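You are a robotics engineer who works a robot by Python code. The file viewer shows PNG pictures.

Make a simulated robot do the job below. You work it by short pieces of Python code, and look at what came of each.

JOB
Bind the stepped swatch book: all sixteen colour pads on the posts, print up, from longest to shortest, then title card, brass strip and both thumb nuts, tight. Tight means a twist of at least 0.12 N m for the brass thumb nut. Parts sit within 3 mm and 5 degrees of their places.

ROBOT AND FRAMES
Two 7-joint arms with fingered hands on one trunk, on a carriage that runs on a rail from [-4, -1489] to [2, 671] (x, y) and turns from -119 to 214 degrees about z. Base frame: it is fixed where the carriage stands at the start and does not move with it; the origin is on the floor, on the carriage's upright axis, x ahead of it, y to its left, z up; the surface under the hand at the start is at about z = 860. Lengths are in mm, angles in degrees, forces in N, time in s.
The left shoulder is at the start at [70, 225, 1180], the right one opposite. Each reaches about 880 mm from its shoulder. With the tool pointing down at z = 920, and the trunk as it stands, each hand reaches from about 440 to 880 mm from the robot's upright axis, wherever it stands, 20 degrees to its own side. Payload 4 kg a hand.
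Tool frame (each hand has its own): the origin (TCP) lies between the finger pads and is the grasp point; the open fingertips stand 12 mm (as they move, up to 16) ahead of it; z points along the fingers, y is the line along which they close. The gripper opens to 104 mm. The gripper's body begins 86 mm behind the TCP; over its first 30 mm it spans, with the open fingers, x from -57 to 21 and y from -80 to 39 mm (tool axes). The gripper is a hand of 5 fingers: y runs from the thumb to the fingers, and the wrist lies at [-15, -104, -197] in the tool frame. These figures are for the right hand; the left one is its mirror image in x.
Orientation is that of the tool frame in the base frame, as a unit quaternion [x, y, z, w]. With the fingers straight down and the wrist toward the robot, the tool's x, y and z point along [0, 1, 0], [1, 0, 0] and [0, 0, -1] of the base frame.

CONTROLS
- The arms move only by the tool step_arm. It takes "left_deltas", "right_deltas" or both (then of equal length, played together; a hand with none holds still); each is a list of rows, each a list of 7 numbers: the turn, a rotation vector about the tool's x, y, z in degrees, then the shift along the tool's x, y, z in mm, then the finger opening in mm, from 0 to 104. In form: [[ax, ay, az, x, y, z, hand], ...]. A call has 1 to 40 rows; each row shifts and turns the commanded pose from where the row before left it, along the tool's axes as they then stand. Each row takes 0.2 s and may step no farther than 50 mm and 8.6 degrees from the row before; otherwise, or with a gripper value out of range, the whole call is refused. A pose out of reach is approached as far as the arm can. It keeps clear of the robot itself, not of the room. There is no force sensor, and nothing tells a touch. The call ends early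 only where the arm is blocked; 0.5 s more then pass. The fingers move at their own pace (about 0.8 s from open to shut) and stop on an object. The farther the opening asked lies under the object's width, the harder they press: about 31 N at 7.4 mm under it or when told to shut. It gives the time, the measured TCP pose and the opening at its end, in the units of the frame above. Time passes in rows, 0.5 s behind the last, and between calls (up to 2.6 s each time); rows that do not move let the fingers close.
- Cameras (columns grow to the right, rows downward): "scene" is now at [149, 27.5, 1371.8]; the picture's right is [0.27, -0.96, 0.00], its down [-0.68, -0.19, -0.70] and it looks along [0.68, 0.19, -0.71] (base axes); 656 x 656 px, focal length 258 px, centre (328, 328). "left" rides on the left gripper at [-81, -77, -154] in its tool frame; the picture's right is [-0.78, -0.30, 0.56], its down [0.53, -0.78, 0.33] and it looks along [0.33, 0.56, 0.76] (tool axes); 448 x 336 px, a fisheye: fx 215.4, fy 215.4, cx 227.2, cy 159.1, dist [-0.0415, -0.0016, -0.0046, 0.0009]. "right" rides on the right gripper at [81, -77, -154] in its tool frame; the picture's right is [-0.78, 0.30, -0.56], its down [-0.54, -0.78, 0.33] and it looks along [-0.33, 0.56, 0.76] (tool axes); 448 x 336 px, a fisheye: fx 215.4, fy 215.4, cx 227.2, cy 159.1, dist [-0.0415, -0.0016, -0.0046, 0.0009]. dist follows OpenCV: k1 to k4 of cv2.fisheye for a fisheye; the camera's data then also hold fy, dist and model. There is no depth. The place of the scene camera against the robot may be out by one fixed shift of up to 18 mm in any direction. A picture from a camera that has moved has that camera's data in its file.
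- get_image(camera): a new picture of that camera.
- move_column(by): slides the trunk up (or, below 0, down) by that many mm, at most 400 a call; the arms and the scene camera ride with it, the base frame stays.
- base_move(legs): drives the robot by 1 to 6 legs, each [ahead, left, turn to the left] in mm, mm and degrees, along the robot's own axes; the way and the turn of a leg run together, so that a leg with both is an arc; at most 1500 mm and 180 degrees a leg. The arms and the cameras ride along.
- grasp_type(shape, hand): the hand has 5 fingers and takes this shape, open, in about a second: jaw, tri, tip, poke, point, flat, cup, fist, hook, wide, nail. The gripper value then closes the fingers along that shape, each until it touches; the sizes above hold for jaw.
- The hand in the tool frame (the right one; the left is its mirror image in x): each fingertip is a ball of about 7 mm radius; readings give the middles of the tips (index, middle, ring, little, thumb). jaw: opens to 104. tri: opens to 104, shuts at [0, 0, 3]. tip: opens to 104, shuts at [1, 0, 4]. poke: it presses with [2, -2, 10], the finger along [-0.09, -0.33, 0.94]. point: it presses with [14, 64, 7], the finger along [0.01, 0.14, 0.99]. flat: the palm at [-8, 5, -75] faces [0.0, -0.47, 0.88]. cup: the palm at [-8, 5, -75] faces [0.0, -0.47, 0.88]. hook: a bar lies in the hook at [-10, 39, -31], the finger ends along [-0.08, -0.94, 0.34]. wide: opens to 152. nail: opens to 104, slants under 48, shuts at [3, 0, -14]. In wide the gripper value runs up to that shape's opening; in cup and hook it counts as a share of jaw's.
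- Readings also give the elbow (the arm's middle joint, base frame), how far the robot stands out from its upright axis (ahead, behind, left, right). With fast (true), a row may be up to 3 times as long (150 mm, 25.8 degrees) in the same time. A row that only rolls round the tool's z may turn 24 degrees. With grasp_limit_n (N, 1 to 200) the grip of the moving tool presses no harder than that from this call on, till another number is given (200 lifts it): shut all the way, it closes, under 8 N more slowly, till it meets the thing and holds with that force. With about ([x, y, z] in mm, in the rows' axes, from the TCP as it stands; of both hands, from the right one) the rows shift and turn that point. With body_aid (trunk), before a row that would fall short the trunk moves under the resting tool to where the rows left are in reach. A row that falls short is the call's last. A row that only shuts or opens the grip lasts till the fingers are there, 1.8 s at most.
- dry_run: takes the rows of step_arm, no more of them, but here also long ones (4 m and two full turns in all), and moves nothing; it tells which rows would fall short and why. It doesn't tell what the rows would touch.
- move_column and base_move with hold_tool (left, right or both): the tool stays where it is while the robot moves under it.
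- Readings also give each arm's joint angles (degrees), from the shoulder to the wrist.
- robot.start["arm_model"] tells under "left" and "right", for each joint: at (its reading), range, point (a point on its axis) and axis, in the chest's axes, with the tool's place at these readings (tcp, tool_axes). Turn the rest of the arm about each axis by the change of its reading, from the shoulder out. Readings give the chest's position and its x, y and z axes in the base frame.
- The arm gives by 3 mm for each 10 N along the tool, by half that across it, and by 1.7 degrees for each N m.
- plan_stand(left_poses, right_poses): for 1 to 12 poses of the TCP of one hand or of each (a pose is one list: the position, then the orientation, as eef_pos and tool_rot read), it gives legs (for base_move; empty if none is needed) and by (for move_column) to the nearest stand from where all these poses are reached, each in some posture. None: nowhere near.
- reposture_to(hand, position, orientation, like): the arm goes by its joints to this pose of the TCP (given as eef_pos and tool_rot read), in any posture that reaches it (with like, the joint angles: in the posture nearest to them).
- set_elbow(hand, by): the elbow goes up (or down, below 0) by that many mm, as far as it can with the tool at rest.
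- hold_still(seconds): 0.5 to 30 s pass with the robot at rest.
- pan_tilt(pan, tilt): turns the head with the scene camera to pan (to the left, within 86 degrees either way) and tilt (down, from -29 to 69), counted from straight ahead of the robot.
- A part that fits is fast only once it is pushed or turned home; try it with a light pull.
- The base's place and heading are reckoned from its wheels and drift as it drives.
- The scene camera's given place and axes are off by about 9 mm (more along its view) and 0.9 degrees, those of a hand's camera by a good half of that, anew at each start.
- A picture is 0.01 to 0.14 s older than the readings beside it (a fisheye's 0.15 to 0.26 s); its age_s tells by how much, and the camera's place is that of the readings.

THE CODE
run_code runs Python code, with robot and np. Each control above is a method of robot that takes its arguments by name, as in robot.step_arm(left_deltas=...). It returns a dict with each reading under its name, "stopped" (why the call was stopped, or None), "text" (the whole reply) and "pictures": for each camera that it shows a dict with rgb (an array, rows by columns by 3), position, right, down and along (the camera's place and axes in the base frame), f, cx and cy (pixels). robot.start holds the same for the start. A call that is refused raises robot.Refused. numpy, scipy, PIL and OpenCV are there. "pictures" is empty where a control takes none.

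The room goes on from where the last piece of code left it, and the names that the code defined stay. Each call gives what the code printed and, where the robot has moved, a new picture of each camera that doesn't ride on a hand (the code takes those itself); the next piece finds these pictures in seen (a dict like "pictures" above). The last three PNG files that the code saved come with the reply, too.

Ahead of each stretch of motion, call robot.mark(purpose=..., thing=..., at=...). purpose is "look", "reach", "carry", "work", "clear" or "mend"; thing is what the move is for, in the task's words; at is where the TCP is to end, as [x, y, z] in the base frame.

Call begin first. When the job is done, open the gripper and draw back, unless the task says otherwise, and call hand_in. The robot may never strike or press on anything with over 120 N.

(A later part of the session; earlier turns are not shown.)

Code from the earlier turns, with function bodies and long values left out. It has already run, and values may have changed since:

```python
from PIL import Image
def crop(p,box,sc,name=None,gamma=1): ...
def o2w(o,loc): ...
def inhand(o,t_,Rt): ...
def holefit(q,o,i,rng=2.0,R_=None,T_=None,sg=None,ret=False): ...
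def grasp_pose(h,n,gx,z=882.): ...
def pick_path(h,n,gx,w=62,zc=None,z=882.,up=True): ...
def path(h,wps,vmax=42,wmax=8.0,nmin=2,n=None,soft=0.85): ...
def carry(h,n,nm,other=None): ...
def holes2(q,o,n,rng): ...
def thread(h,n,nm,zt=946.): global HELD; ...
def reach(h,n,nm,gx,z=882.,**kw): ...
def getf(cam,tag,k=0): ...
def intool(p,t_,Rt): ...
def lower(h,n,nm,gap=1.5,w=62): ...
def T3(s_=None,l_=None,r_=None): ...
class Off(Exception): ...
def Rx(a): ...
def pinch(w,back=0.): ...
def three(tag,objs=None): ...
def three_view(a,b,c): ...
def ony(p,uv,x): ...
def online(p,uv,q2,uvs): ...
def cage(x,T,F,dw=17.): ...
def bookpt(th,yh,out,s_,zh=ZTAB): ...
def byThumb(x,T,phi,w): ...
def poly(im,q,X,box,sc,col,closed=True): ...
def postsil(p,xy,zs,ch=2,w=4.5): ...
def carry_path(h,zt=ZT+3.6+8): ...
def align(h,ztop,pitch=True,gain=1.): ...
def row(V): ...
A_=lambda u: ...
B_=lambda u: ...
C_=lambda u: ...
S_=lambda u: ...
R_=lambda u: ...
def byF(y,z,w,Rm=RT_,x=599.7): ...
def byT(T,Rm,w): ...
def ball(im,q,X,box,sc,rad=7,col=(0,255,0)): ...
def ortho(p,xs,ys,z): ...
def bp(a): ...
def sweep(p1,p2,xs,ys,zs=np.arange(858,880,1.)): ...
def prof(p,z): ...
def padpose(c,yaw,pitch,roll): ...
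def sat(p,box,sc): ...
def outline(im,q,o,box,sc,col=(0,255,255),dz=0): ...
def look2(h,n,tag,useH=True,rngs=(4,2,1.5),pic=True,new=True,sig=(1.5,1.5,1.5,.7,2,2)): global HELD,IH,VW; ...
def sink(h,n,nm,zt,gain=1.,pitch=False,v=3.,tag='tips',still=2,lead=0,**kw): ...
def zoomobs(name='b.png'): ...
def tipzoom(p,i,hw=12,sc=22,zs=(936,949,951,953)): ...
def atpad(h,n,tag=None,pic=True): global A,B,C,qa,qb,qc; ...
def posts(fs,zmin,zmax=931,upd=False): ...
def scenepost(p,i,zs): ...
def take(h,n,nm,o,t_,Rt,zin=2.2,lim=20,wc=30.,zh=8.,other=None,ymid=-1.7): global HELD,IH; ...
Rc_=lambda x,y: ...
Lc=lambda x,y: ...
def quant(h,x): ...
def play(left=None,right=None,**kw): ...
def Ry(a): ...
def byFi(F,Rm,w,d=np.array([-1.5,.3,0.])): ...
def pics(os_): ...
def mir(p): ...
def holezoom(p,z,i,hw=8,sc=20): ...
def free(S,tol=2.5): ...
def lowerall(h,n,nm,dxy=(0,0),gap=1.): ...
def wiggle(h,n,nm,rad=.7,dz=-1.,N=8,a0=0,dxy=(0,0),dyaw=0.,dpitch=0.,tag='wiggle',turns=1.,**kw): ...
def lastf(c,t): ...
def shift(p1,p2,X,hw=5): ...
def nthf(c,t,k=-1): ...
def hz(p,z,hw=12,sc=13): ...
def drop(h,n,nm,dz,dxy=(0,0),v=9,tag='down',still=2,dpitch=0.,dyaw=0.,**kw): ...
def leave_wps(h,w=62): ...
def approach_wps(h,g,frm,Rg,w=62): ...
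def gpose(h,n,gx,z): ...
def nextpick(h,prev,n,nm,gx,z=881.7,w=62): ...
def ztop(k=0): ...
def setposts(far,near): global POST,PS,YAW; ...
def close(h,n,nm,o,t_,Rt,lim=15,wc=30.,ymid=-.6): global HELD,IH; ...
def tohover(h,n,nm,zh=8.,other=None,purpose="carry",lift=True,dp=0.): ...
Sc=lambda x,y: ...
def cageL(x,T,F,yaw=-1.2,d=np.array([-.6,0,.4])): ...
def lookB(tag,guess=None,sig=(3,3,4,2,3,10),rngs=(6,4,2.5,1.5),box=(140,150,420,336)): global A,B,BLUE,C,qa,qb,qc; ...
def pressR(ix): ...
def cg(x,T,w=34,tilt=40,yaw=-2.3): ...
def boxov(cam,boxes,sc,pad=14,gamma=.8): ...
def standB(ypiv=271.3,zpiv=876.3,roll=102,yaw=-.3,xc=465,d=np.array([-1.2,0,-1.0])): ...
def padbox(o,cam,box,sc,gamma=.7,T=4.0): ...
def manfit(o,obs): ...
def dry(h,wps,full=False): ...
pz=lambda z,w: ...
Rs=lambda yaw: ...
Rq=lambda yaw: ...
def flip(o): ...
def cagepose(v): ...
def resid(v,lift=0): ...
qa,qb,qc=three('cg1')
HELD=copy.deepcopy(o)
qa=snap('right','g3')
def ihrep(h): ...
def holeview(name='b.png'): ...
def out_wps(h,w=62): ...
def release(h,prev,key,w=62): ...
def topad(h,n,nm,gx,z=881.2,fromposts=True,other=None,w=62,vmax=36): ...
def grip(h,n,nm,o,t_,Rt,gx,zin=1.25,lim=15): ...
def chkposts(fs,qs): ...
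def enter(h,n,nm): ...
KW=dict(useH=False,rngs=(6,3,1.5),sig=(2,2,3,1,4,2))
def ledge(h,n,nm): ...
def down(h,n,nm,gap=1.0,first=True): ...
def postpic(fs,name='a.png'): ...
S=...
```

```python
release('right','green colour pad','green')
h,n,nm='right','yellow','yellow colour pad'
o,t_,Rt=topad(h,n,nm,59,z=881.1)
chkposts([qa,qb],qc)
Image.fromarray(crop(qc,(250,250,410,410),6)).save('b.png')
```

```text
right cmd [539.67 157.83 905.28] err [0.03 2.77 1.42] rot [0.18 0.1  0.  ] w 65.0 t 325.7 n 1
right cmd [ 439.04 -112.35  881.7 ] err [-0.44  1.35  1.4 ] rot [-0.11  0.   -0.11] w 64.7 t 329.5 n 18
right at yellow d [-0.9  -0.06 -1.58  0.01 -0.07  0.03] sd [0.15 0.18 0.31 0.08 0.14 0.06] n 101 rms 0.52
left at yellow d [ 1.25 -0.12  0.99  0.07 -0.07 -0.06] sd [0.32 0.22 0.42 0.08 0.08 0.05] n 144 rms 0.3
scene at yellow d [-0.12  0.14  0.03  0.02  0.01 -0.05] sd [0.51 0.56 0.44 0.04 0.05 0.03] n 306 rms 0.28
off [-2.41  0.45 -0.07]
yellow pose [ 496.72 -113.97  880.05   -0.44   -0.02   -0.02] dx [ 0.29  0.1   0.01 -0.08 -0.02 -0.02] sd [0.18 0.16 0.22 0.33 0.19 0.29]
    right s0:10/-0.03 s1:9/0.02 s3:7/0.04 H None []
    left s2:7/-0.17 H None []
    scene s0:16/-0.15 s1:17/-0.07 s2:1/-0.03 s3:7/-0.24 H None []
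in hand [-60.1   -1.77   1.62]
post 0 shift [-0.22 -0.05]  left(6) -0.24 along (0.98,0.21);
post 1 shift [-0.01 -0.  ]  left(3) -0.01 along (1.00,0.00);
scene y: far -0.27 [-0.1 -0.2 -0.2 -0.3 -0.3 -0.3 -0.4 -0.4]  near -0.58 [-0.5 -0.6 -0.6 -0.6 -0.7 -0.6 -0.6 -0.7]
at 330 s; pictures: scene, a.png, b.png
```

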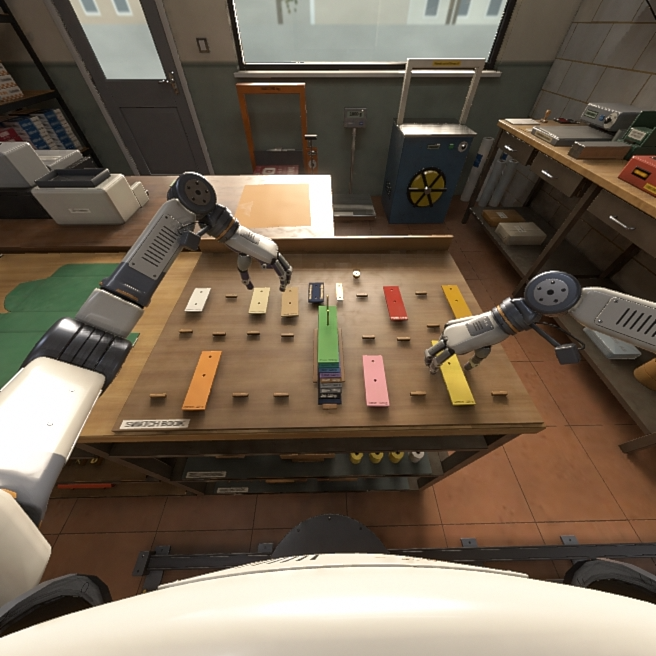

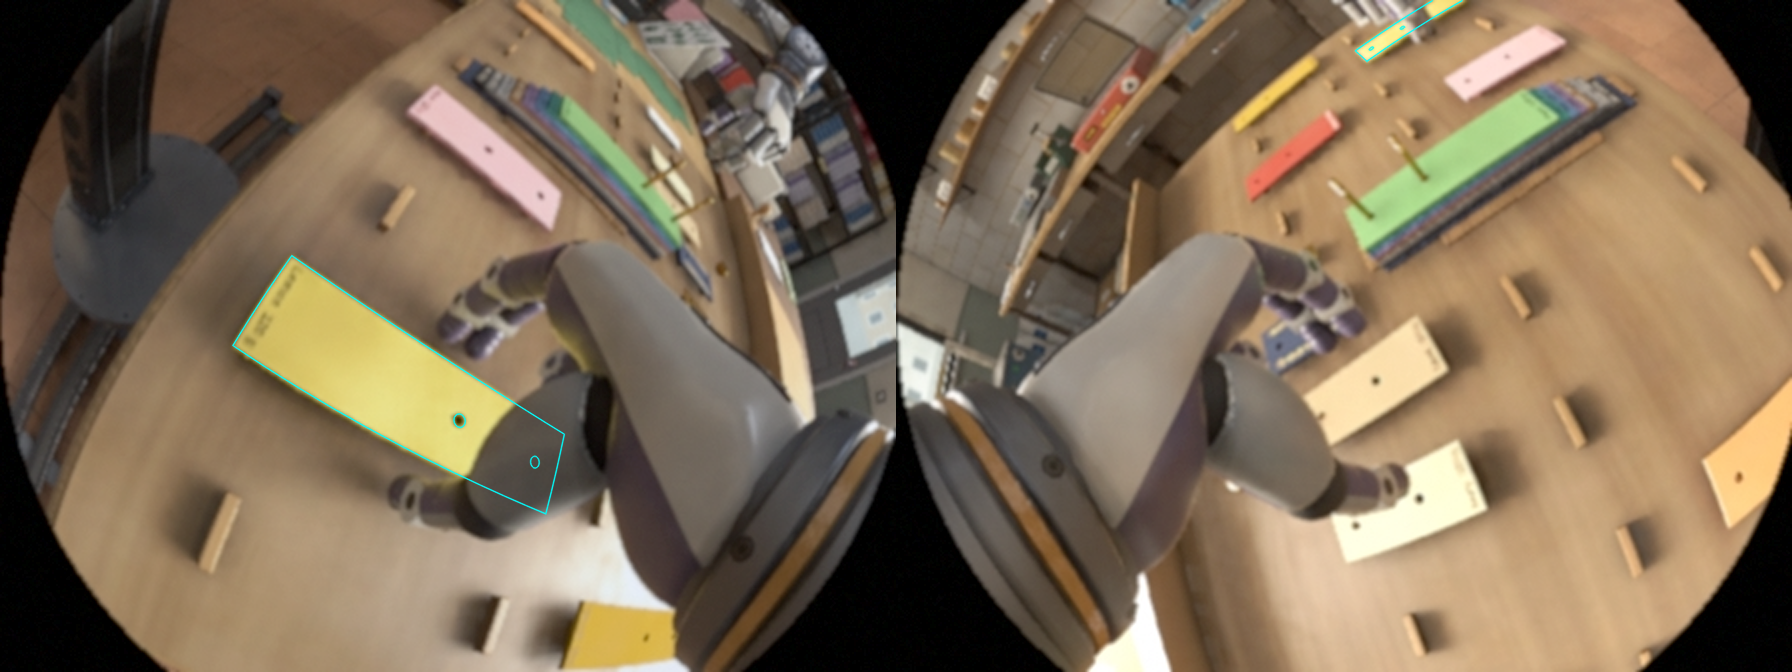

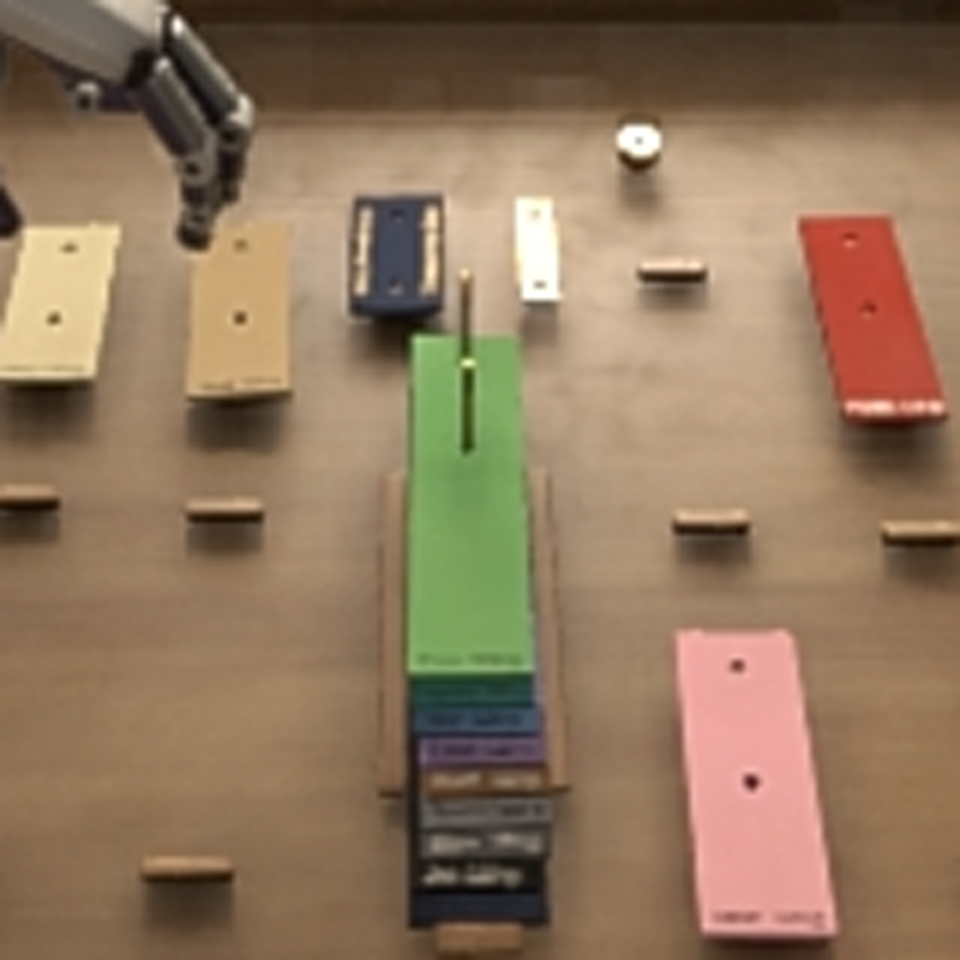

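```python
setposts((597.25,155.95),(549.15,156.7))
REF=[qa,qb,qc]
grip(h,n,nm,o,t_,Rt,59,zin=1.3)
S=tohover(h,n,nm,zh=18); ihrep(h); holeview()
```

```text
posts [array([597.25, 155.95]), array([549.15, 156.7 ])] yaw -0.89
right cmd [ 439.04 -112.35  881.7 ] err [-0.14  1.55  1.6 ] rot [-0.11  0.   -0.11] w 37.7 t 330.8 n 1
[[9.1, 26.8, 4.3], [-9.5, 26.2, 3.8], [-24.7, -6.8, -59.8], [-36.6, -7.2, -65.7], [0.3, -29.4, 2.4]]
right cmd [539.08 156.43 975.01] err [0.32 0.97 2.59] rot [-0.11  0.   -0.05] w 36.9 t 334.4 n 17
off [-1.3   1.97  1.18] [-0.33  0.02 -0.02] sd [0.26 0.31 0.41] | by hand: err [-0.2   0.14 -0.41  0.16] z [974.57 974.59]
yellow pose [597.78 154.68 972.73  -1.51   0.92  -0.42] dx [-0.05 -0.78 -0.91 -0.6   0.89 -0.16] sd [0.15 0.16 0.2  0.2  0.22 0.67]
    right s0:11/0.00 s1:12/0.74 s3:7/0.59 H [1.] [0.06 0.1 ]
    left s0:5/0.47 s1:8/0.08 H [0.] [-0.4  0.3]
    scene s0:12/0.33 s1:10/-0.09 s3:6/-0.01 H None []
FIT err [-0.27 -1.27 -0.46 -0.75] z [972.73 973.51] edges [30, 13, 28] in-hand move [ 0.05 -1.41  1.85] width 36.9
gx 60.1 pinch y,z [-2.13  2.51] ypr [0.74 0.91 0.09]
at 334 s; pictures: scene, a.png, b.png
```

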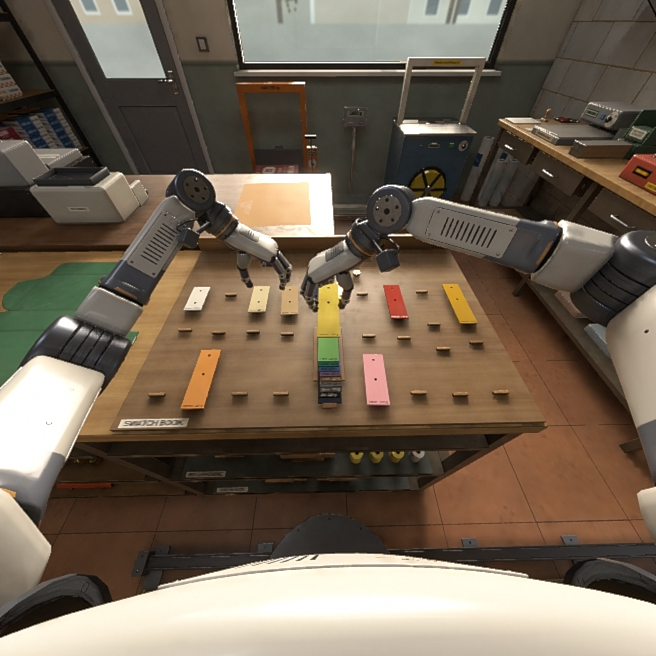

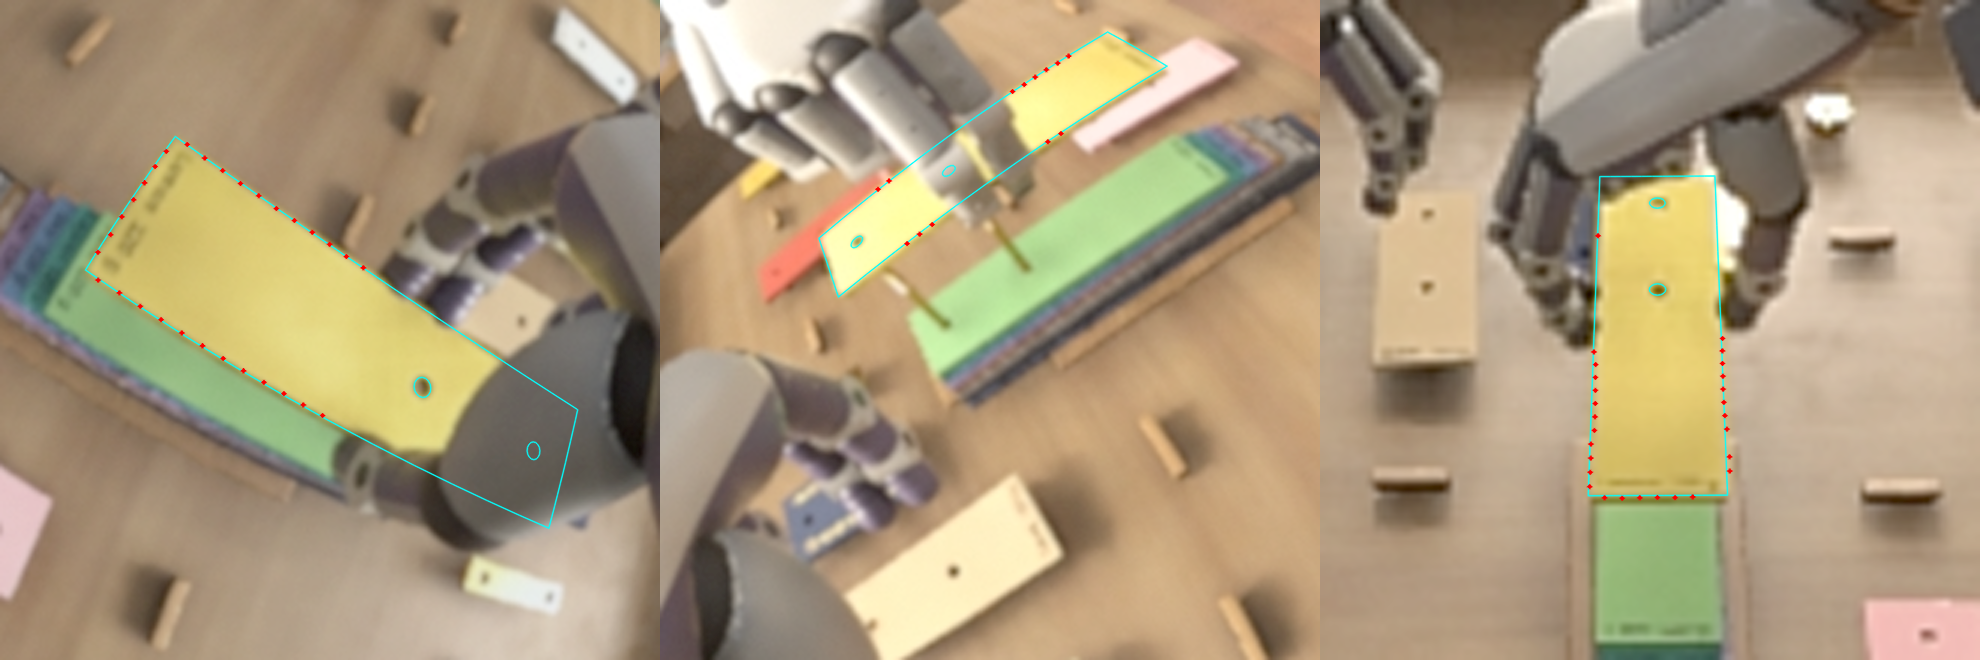

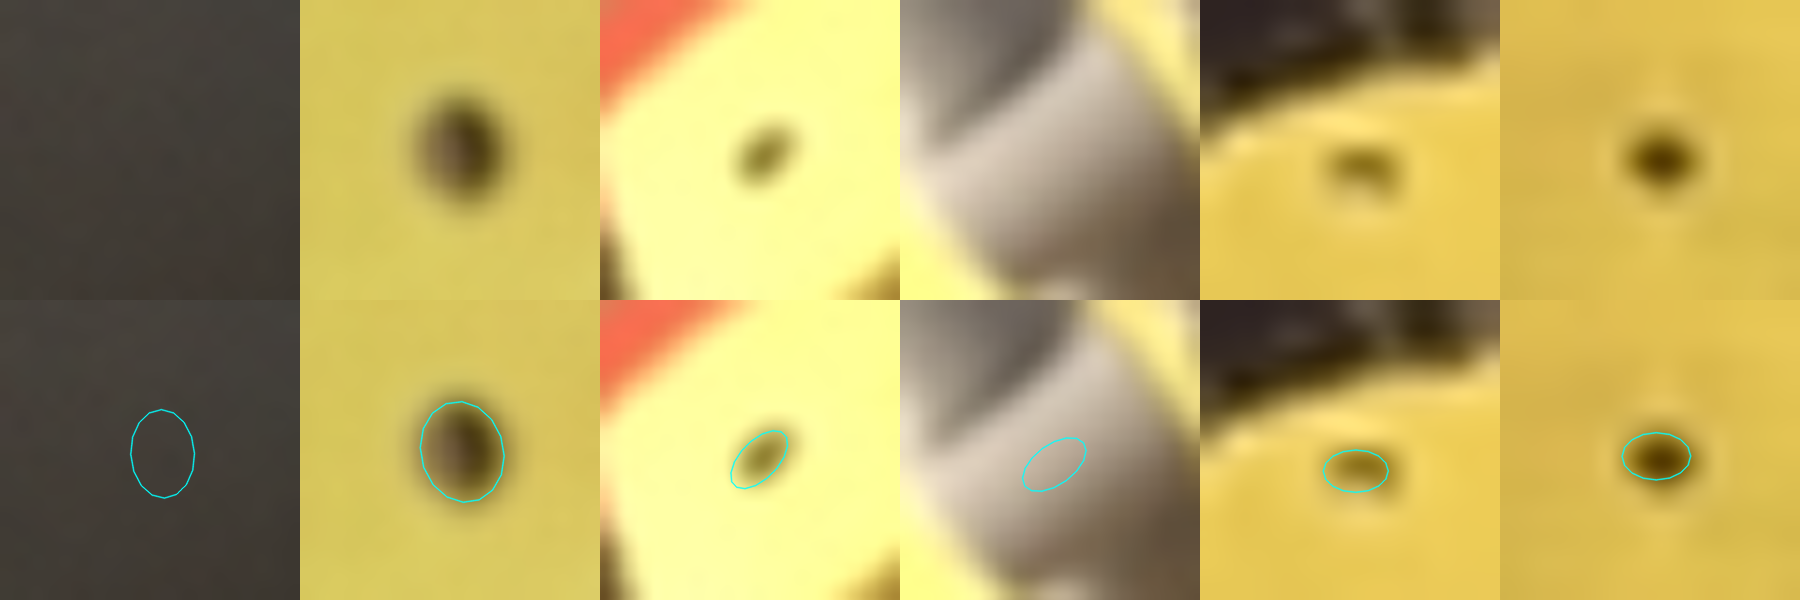

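```python
S,ok=enter(h,n,nm); print(ok)
```

```text
corr [  0.29   0.62 -16.89] [-0.02 -0.92  0.62]
right cmd [539.37 157.06 958.12] err [-2.37  0.54  2.38] rot [-0.22  0.12  0.13] w 36.7 t 335.5 n 5
off [-1.45  1.18  2.61] [-0.26  0.08  0.16] sd [0.22 0.28 0.37] | by hand: err [-0.04 -0.59 -0.25 -0.75] z [958.15 958.21]
yellow pose [598.1  155.59 958.8   -0.4   -0.56   0.17] dx [ 0.09 -0.09 -0.    0.31 -0.62  0.53] sd [0.14 0.15 0.18 0.17 0.19 0.54]
    right s0:11/0.02 s1:12/0.69 s3:7/0.25 H [1.] [0.29 0.2 ]
    left s0:14/0.23 s1:13/0.06 s3:3/-0.20 H [0.] [0.19 0.08]
    scene s0:12/0.19 s1:11/-0.29 s3:6/0.18 H None []
FIT err [ 0.05 -0.36 -0.16 -0.77] z [958.8  958.33] edges [30, 30, 29] in-hand move [-0.1   0.23 -0.65] width 36.7
corr [ 0.07  0.88 -7.17] [ 0.    0.   -0.49]
right cmd [539.45 157.93 950.95] err [-0.35  0.77  2.25] rot [-0.21  0.12  0.16] w 37.2 t 336.8 n 6
off [-0.49  2.07  2.29] [-0.19  0.07  0.15] sd [0.2  0.27 0.38] | by hand: err [1.06 0.87 0.86 0.88] z [951.32 950.85]
yellow pose [599.27 156.61 952.08  -0.95  -1.     0.45] dx [ 0.16 -0.17  0.3  -0.04 -0.44  0.2 ] sd [0.19 0.27 0.32 0.26 0.33 0.57]
    right s0:11/0.09 s1:12/0.69 s3:7/-0.02 H None []
    left s0:15/0.25 s1:11/0.05 s3:4/0.82 H None []
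    scene s0:11/0.11 s1:13/-0.00 s3:6/0.12 H None []
FIT err [1.22 0.66 1.02 0.71] z [952.08 951.23] edges [30, 30, 30] in-hand move [-0.17 -0.21 -0.75] width 37.2
gx 60.3 pinch y,z [-2.38  2.23] ypr [ 0.48 -0.16 -0.64]
True
at 337 s; pictures: scene, a.png, b.png
```

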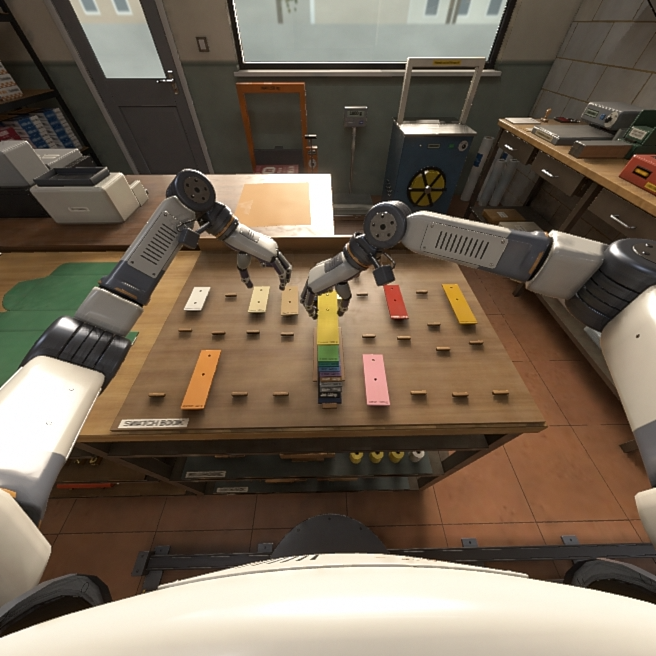

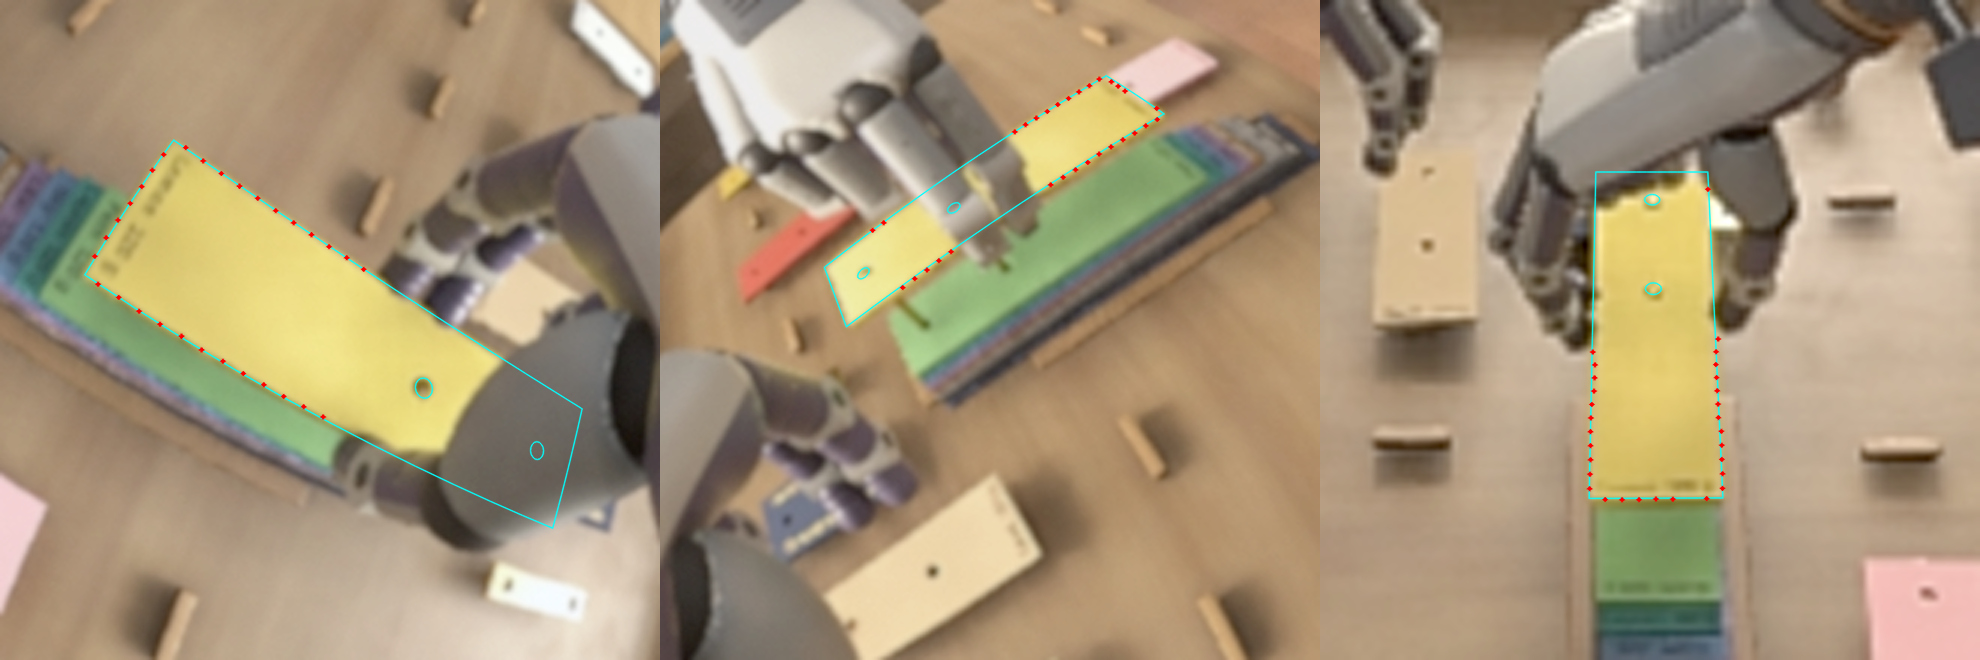

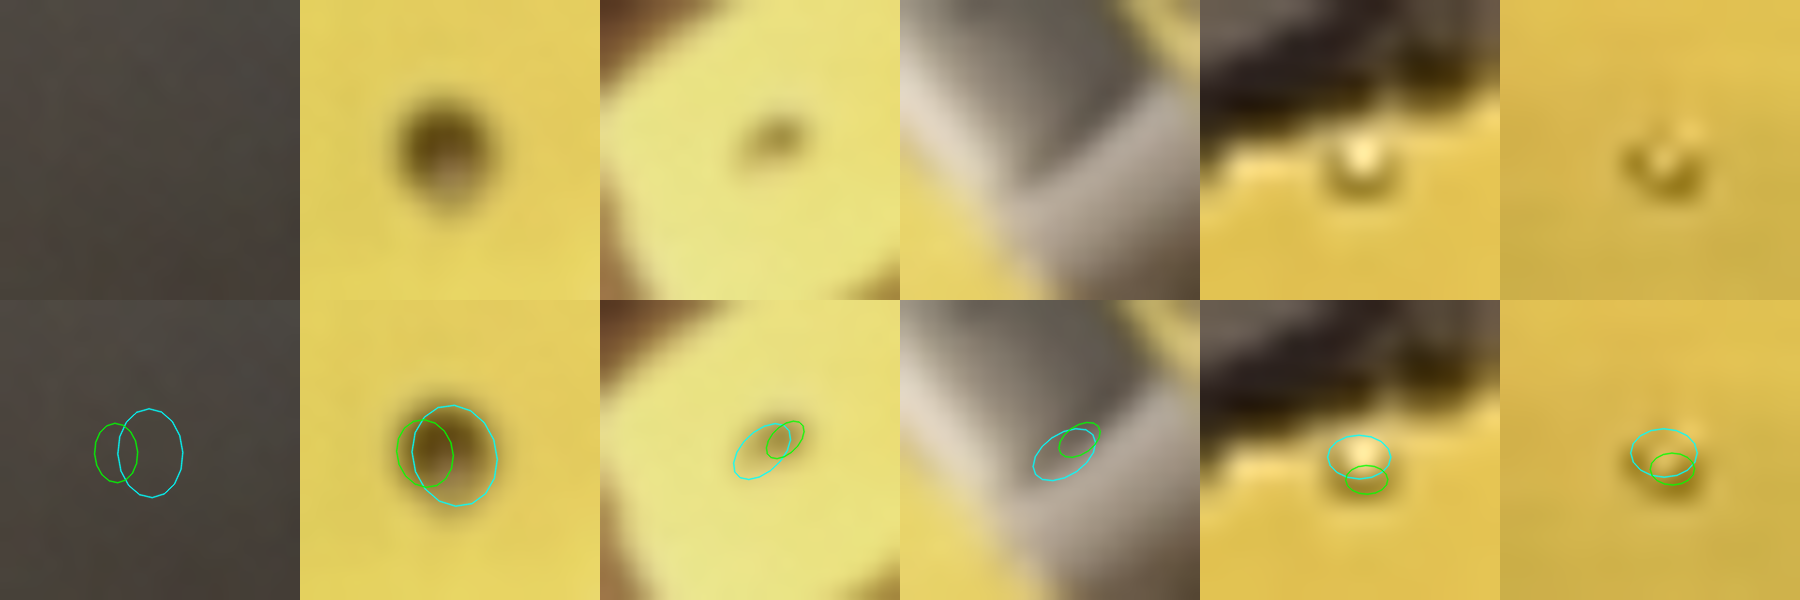

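```python
S=sink(h,n,nm,935.9,gain=.6,v=6,tag='ledge',**KW); ihrep(h); holeview()
```

```text
corr [ -0.67  -0.43 -15.75] [-0.   -0.    0.03]
right cmd [538.77 157.5  935.2 ] err [-0.17  1.    2.6 ] rot [-0.21  0.12  0.13] w 37.2 t 337.9 n 5
off [-0.91  1.37  1.82] [-0.27  0.04  0.16] sd [0.18 0.24 0.4 ] | by hand: err [ 0.13 -0.42 -0.07 -0.41] z [935.89 935.02]
yellow pose [598.04 155.78 935.95  -0.67  -1.26   0.33] dx [-0.14  0.01 -0.18  0.23 -0.23 -0.04] sd [0.18 0.27 0.32 0.27 0.32 0.59]
    right s0:11/0.00 s1:12/0.22 s3:7/-0.00 H None []
    left s0:15/-0.08 s1:12/0.03 s3:6/-0.15 H None []
    scene s0:11/0.20 s1:12/-0.08 s3:6/0.05 H None []
FIT err [-0.01 -0.17 -0.21 -0.35] z [935.95 934.88] edges [30, 33, 29] in-hand move [ 0.15  0.25 -0.06] width 37.2
gx 60.2 pinch y,z [-2.37  2.41] ypr [ 0.25 -0.38 -0.61]
at 338 s; pictures: scene, a.png, b.png
```

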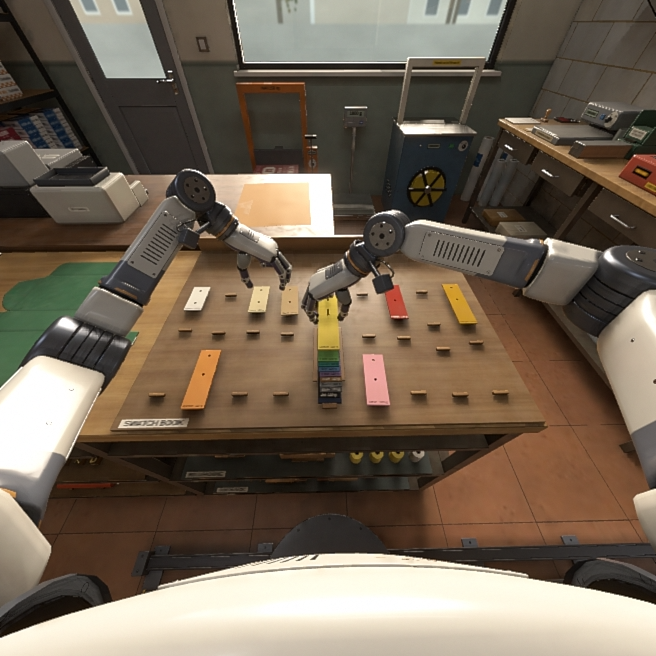

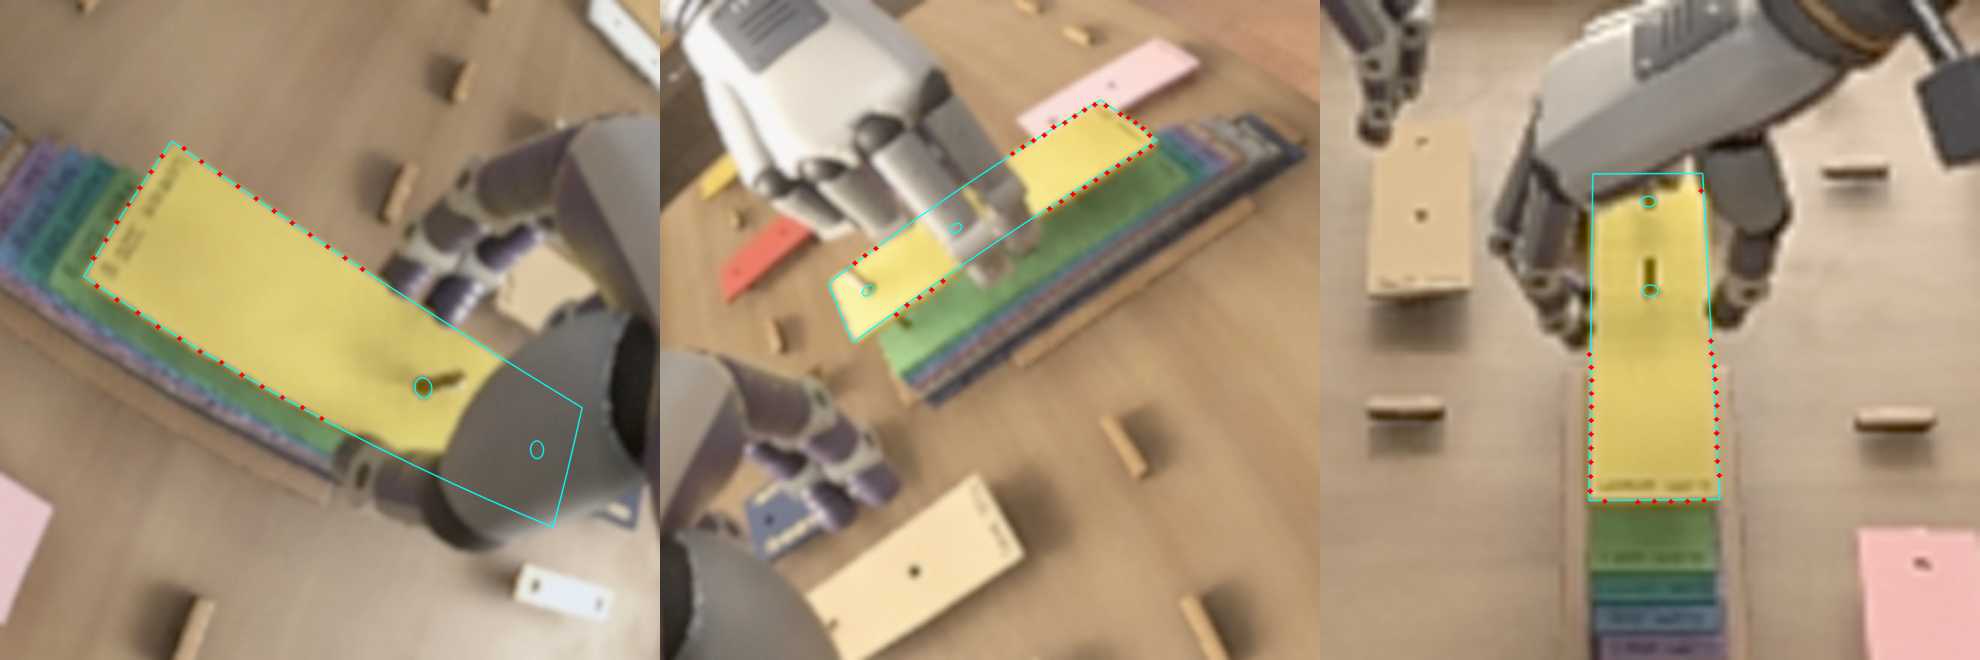

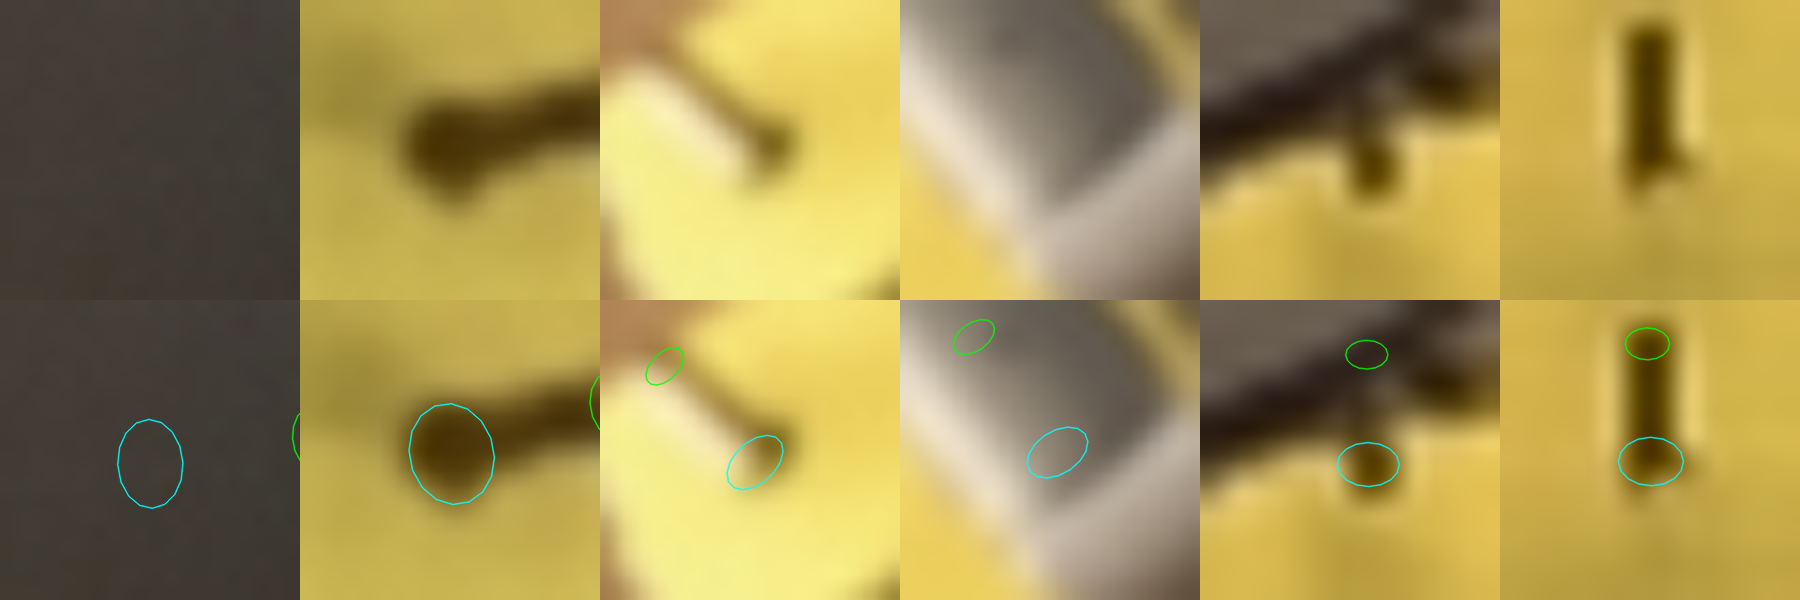

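```python
S=sink(h,n,nm,931.6,gain=.8,pitch=True,lead=1,v=1.1,tag='past',**KW); ihrep(h); holeview()
```

```text
corr [ 0.13  0.32 -3.18] [ 0.01  1.01 -0.18]
right cmd [538.91 157.82 932.02] err [1.19 0.38 1.88] rot [-0.1   0.14 -0.27] w 37.2 t 339.3 n 6
off [-0.07  1.93  1.57] [-0.31 -0.05 -0.18] sd [0.19 0.25 0.44] | by hand: err [0.9  0.16 0.69 0.41] z [931.56 931.27]
yellow pose [598.91 156.03 931.12  -1.3   -0.     0.2 ] dx [-0.03  0.04 -0.08 -0.11  0.34 -0.09] sd [0.17 0.27 0.33 0.27 0.34 0.59]
    right s0:11/-0.03 s1:12/0.26 s3:7/0.07 H None []
    left s0:16/-0.17 s1:11/0.06 s3:7/-0.25 H None []
    scene s0:12/0.46 s1:12/-0.04 s3:7/-0.04 H None []
FIT err [0.86 0.08 0.66 0.43] z [931.12 931.12] edges [30, 34, 31] in-hand move [ 0.03 -0.07  0.44] width 37.2
gx 60.1 pinch y,z [-2.34  2.49] ypr [ 0.35 -0.04 -0.52]
at 339 s; pictures: scene, a.png, b.png
```

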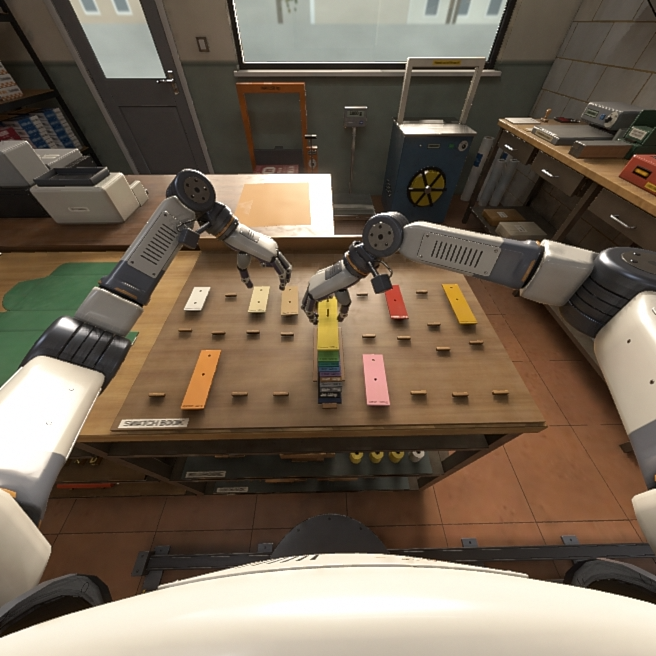

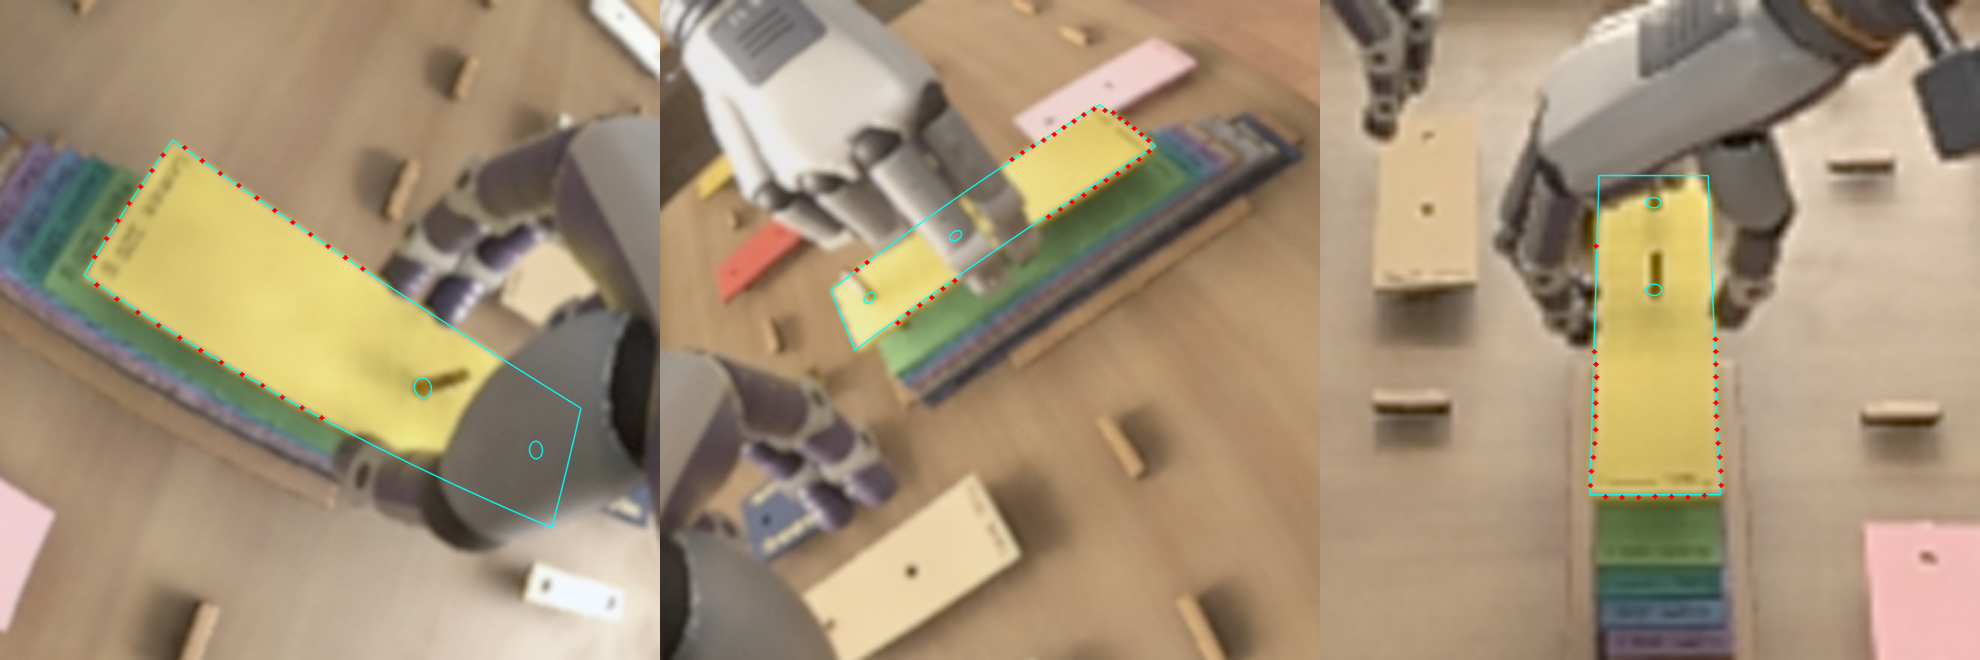

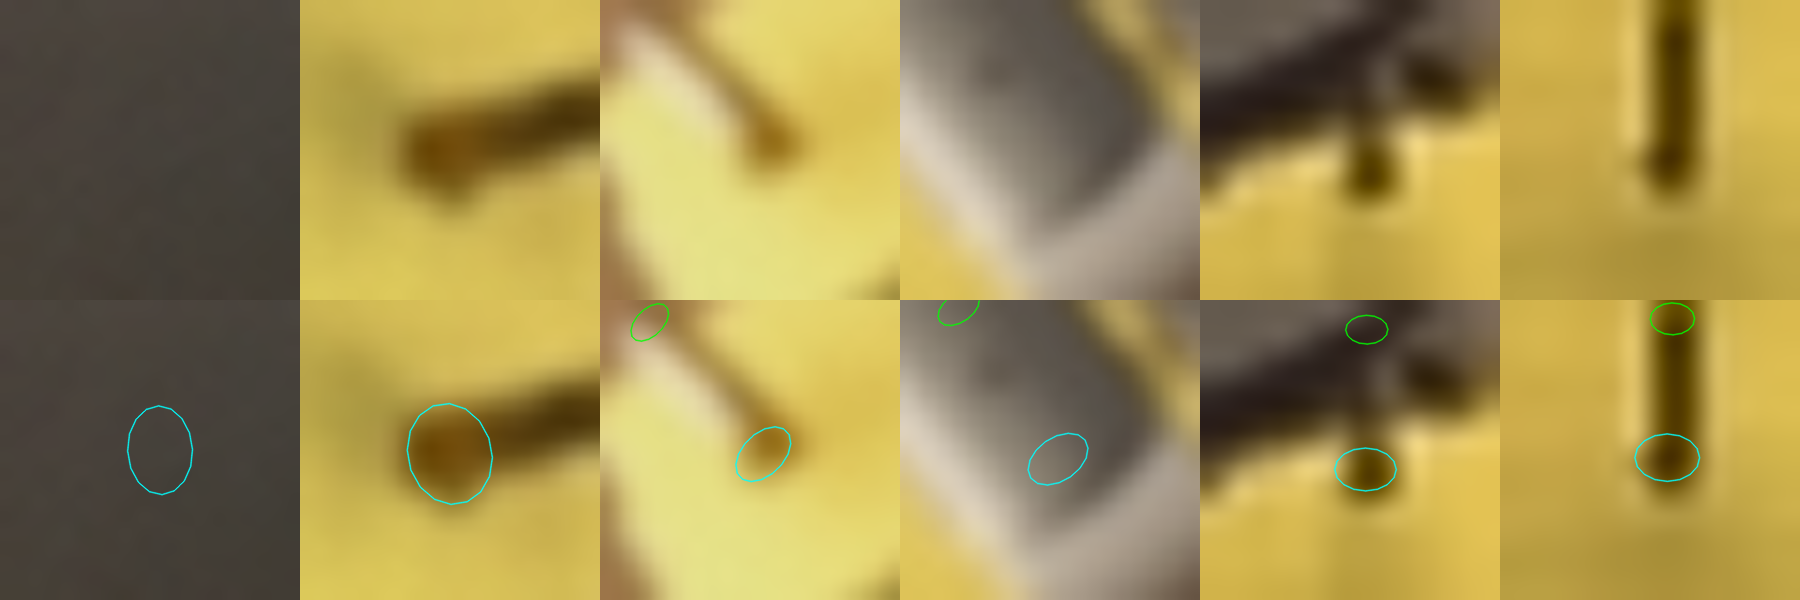

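```python
zt=ztop(1)+1.0
S=sink(h,n,nm,zt,gain=.6,pitch=False,v=5,tag='down',**KW); ihrep(h); print('want',zt,'tail',o2w(HELD,[HELD['e']-HELD['L'],0,0])[2])
```

```text
corr [ -0.47  -0.31 -21.92] [-0.    0.    0.24]
right cmd [538.44 157.51 910.1 ] err [1.26 2.79 2.  ] rot [-0.22  0.02 -0.05] w 36.7 t 340.8 n 7
Traceback (most recent call last):
  File "code221", line 2, in <module>
    S=sink(h,n,nm,zt,gain=.6,pitch=False,v=5,tag='down',**KW); ihrep(h); print('want',zt,'tail',o2w(HELD,[HELD['e']-HELD['L'],0,0])[2])
  File "code97", line 10, in sink
    play(**{h:pl+[pl[-1]]*still})
    ~~~~^^^^^^^^^^^^^^^^^^^^^^^^^
  File "code108", line 14, in play
    def play(left=None,right=None,**kw): return _play1(left=quant('left',left),right=quant('right',right),**kw)
                                                ~~~~~~^^^^^^^^^^^^^^^^^^^^^^^^^^^^^^^^^^^^^^^^^^^^^^^^^^^^^^^^^
  File "code39", line 9, in play
    if e>tol or er>tol*.4 or r['stopped']: raise Off('%s is off by %.1f mm, %.1f deg'%(h,e,er))
                                           ^^^^^^^^^^^^^^^^^^^^^^^^^^^^^^^^^^^^^^^^^^^^^^^^^^^^
Off: right is off by 3.7 mm, 0.2 deg
at 341 s; pictures: scene
```

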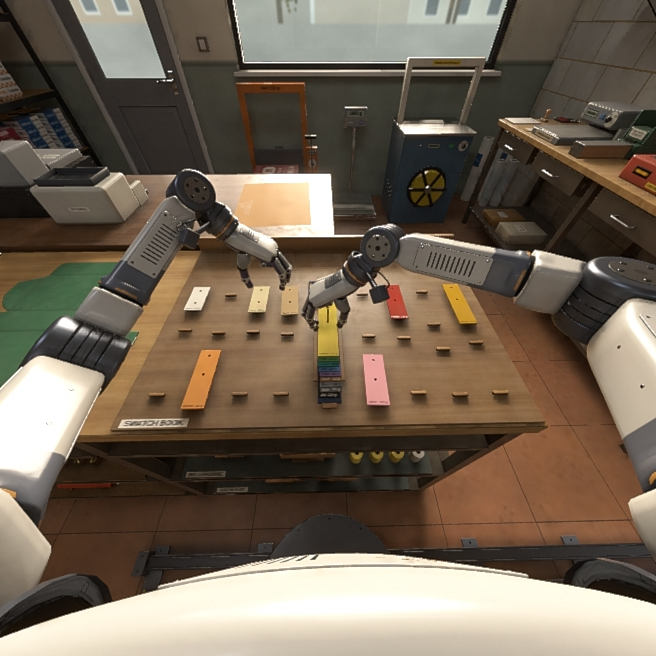

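```python
S=look2(h,n,'down',**KW); ihrep(h); print('want',zt,'tail',o2w(HELD,[HELD['e']-HELD['L'],0,0])[2])
```

```text
off [0.64 2.92 0.94] [-0.38  0.13  0.11] sd [0.15 0.21 0.46] | by hand: err [1.13 1.32 0.92 1.22] z [908.38 908.53]
yellow pose [599.04 157.33 909.29  -0.45  -0.39   0.29] dx [-0.14 -0.27  0.32  0.32 -0.56  0.17] sd [0.18 0.26 0.34 0.26 0.35 0.63]
    right s0:11/-0.01 s1:12/-0.03 s3:7/0.05 H None []
    left s0:15/-0.01 s1:12/0.04 s3:3/-0.31 H None []
    scene s0:10/0.29 s1:14/0.09 s3:7/-0.18 H None []
FIT err [0.99 1.38 0.78 1.01] z [909.29 908.97] edges [30, 30, 31] in-hand move [ 0.14  0.05 -0.91] width 36.7
gx 60.0 pinch y,z [-2.61  2.17] ypr [ 0.04 -0.61 -0.69]
want 909.2 tail 908.3082076027754
at 341 s; pictures: a.png
```

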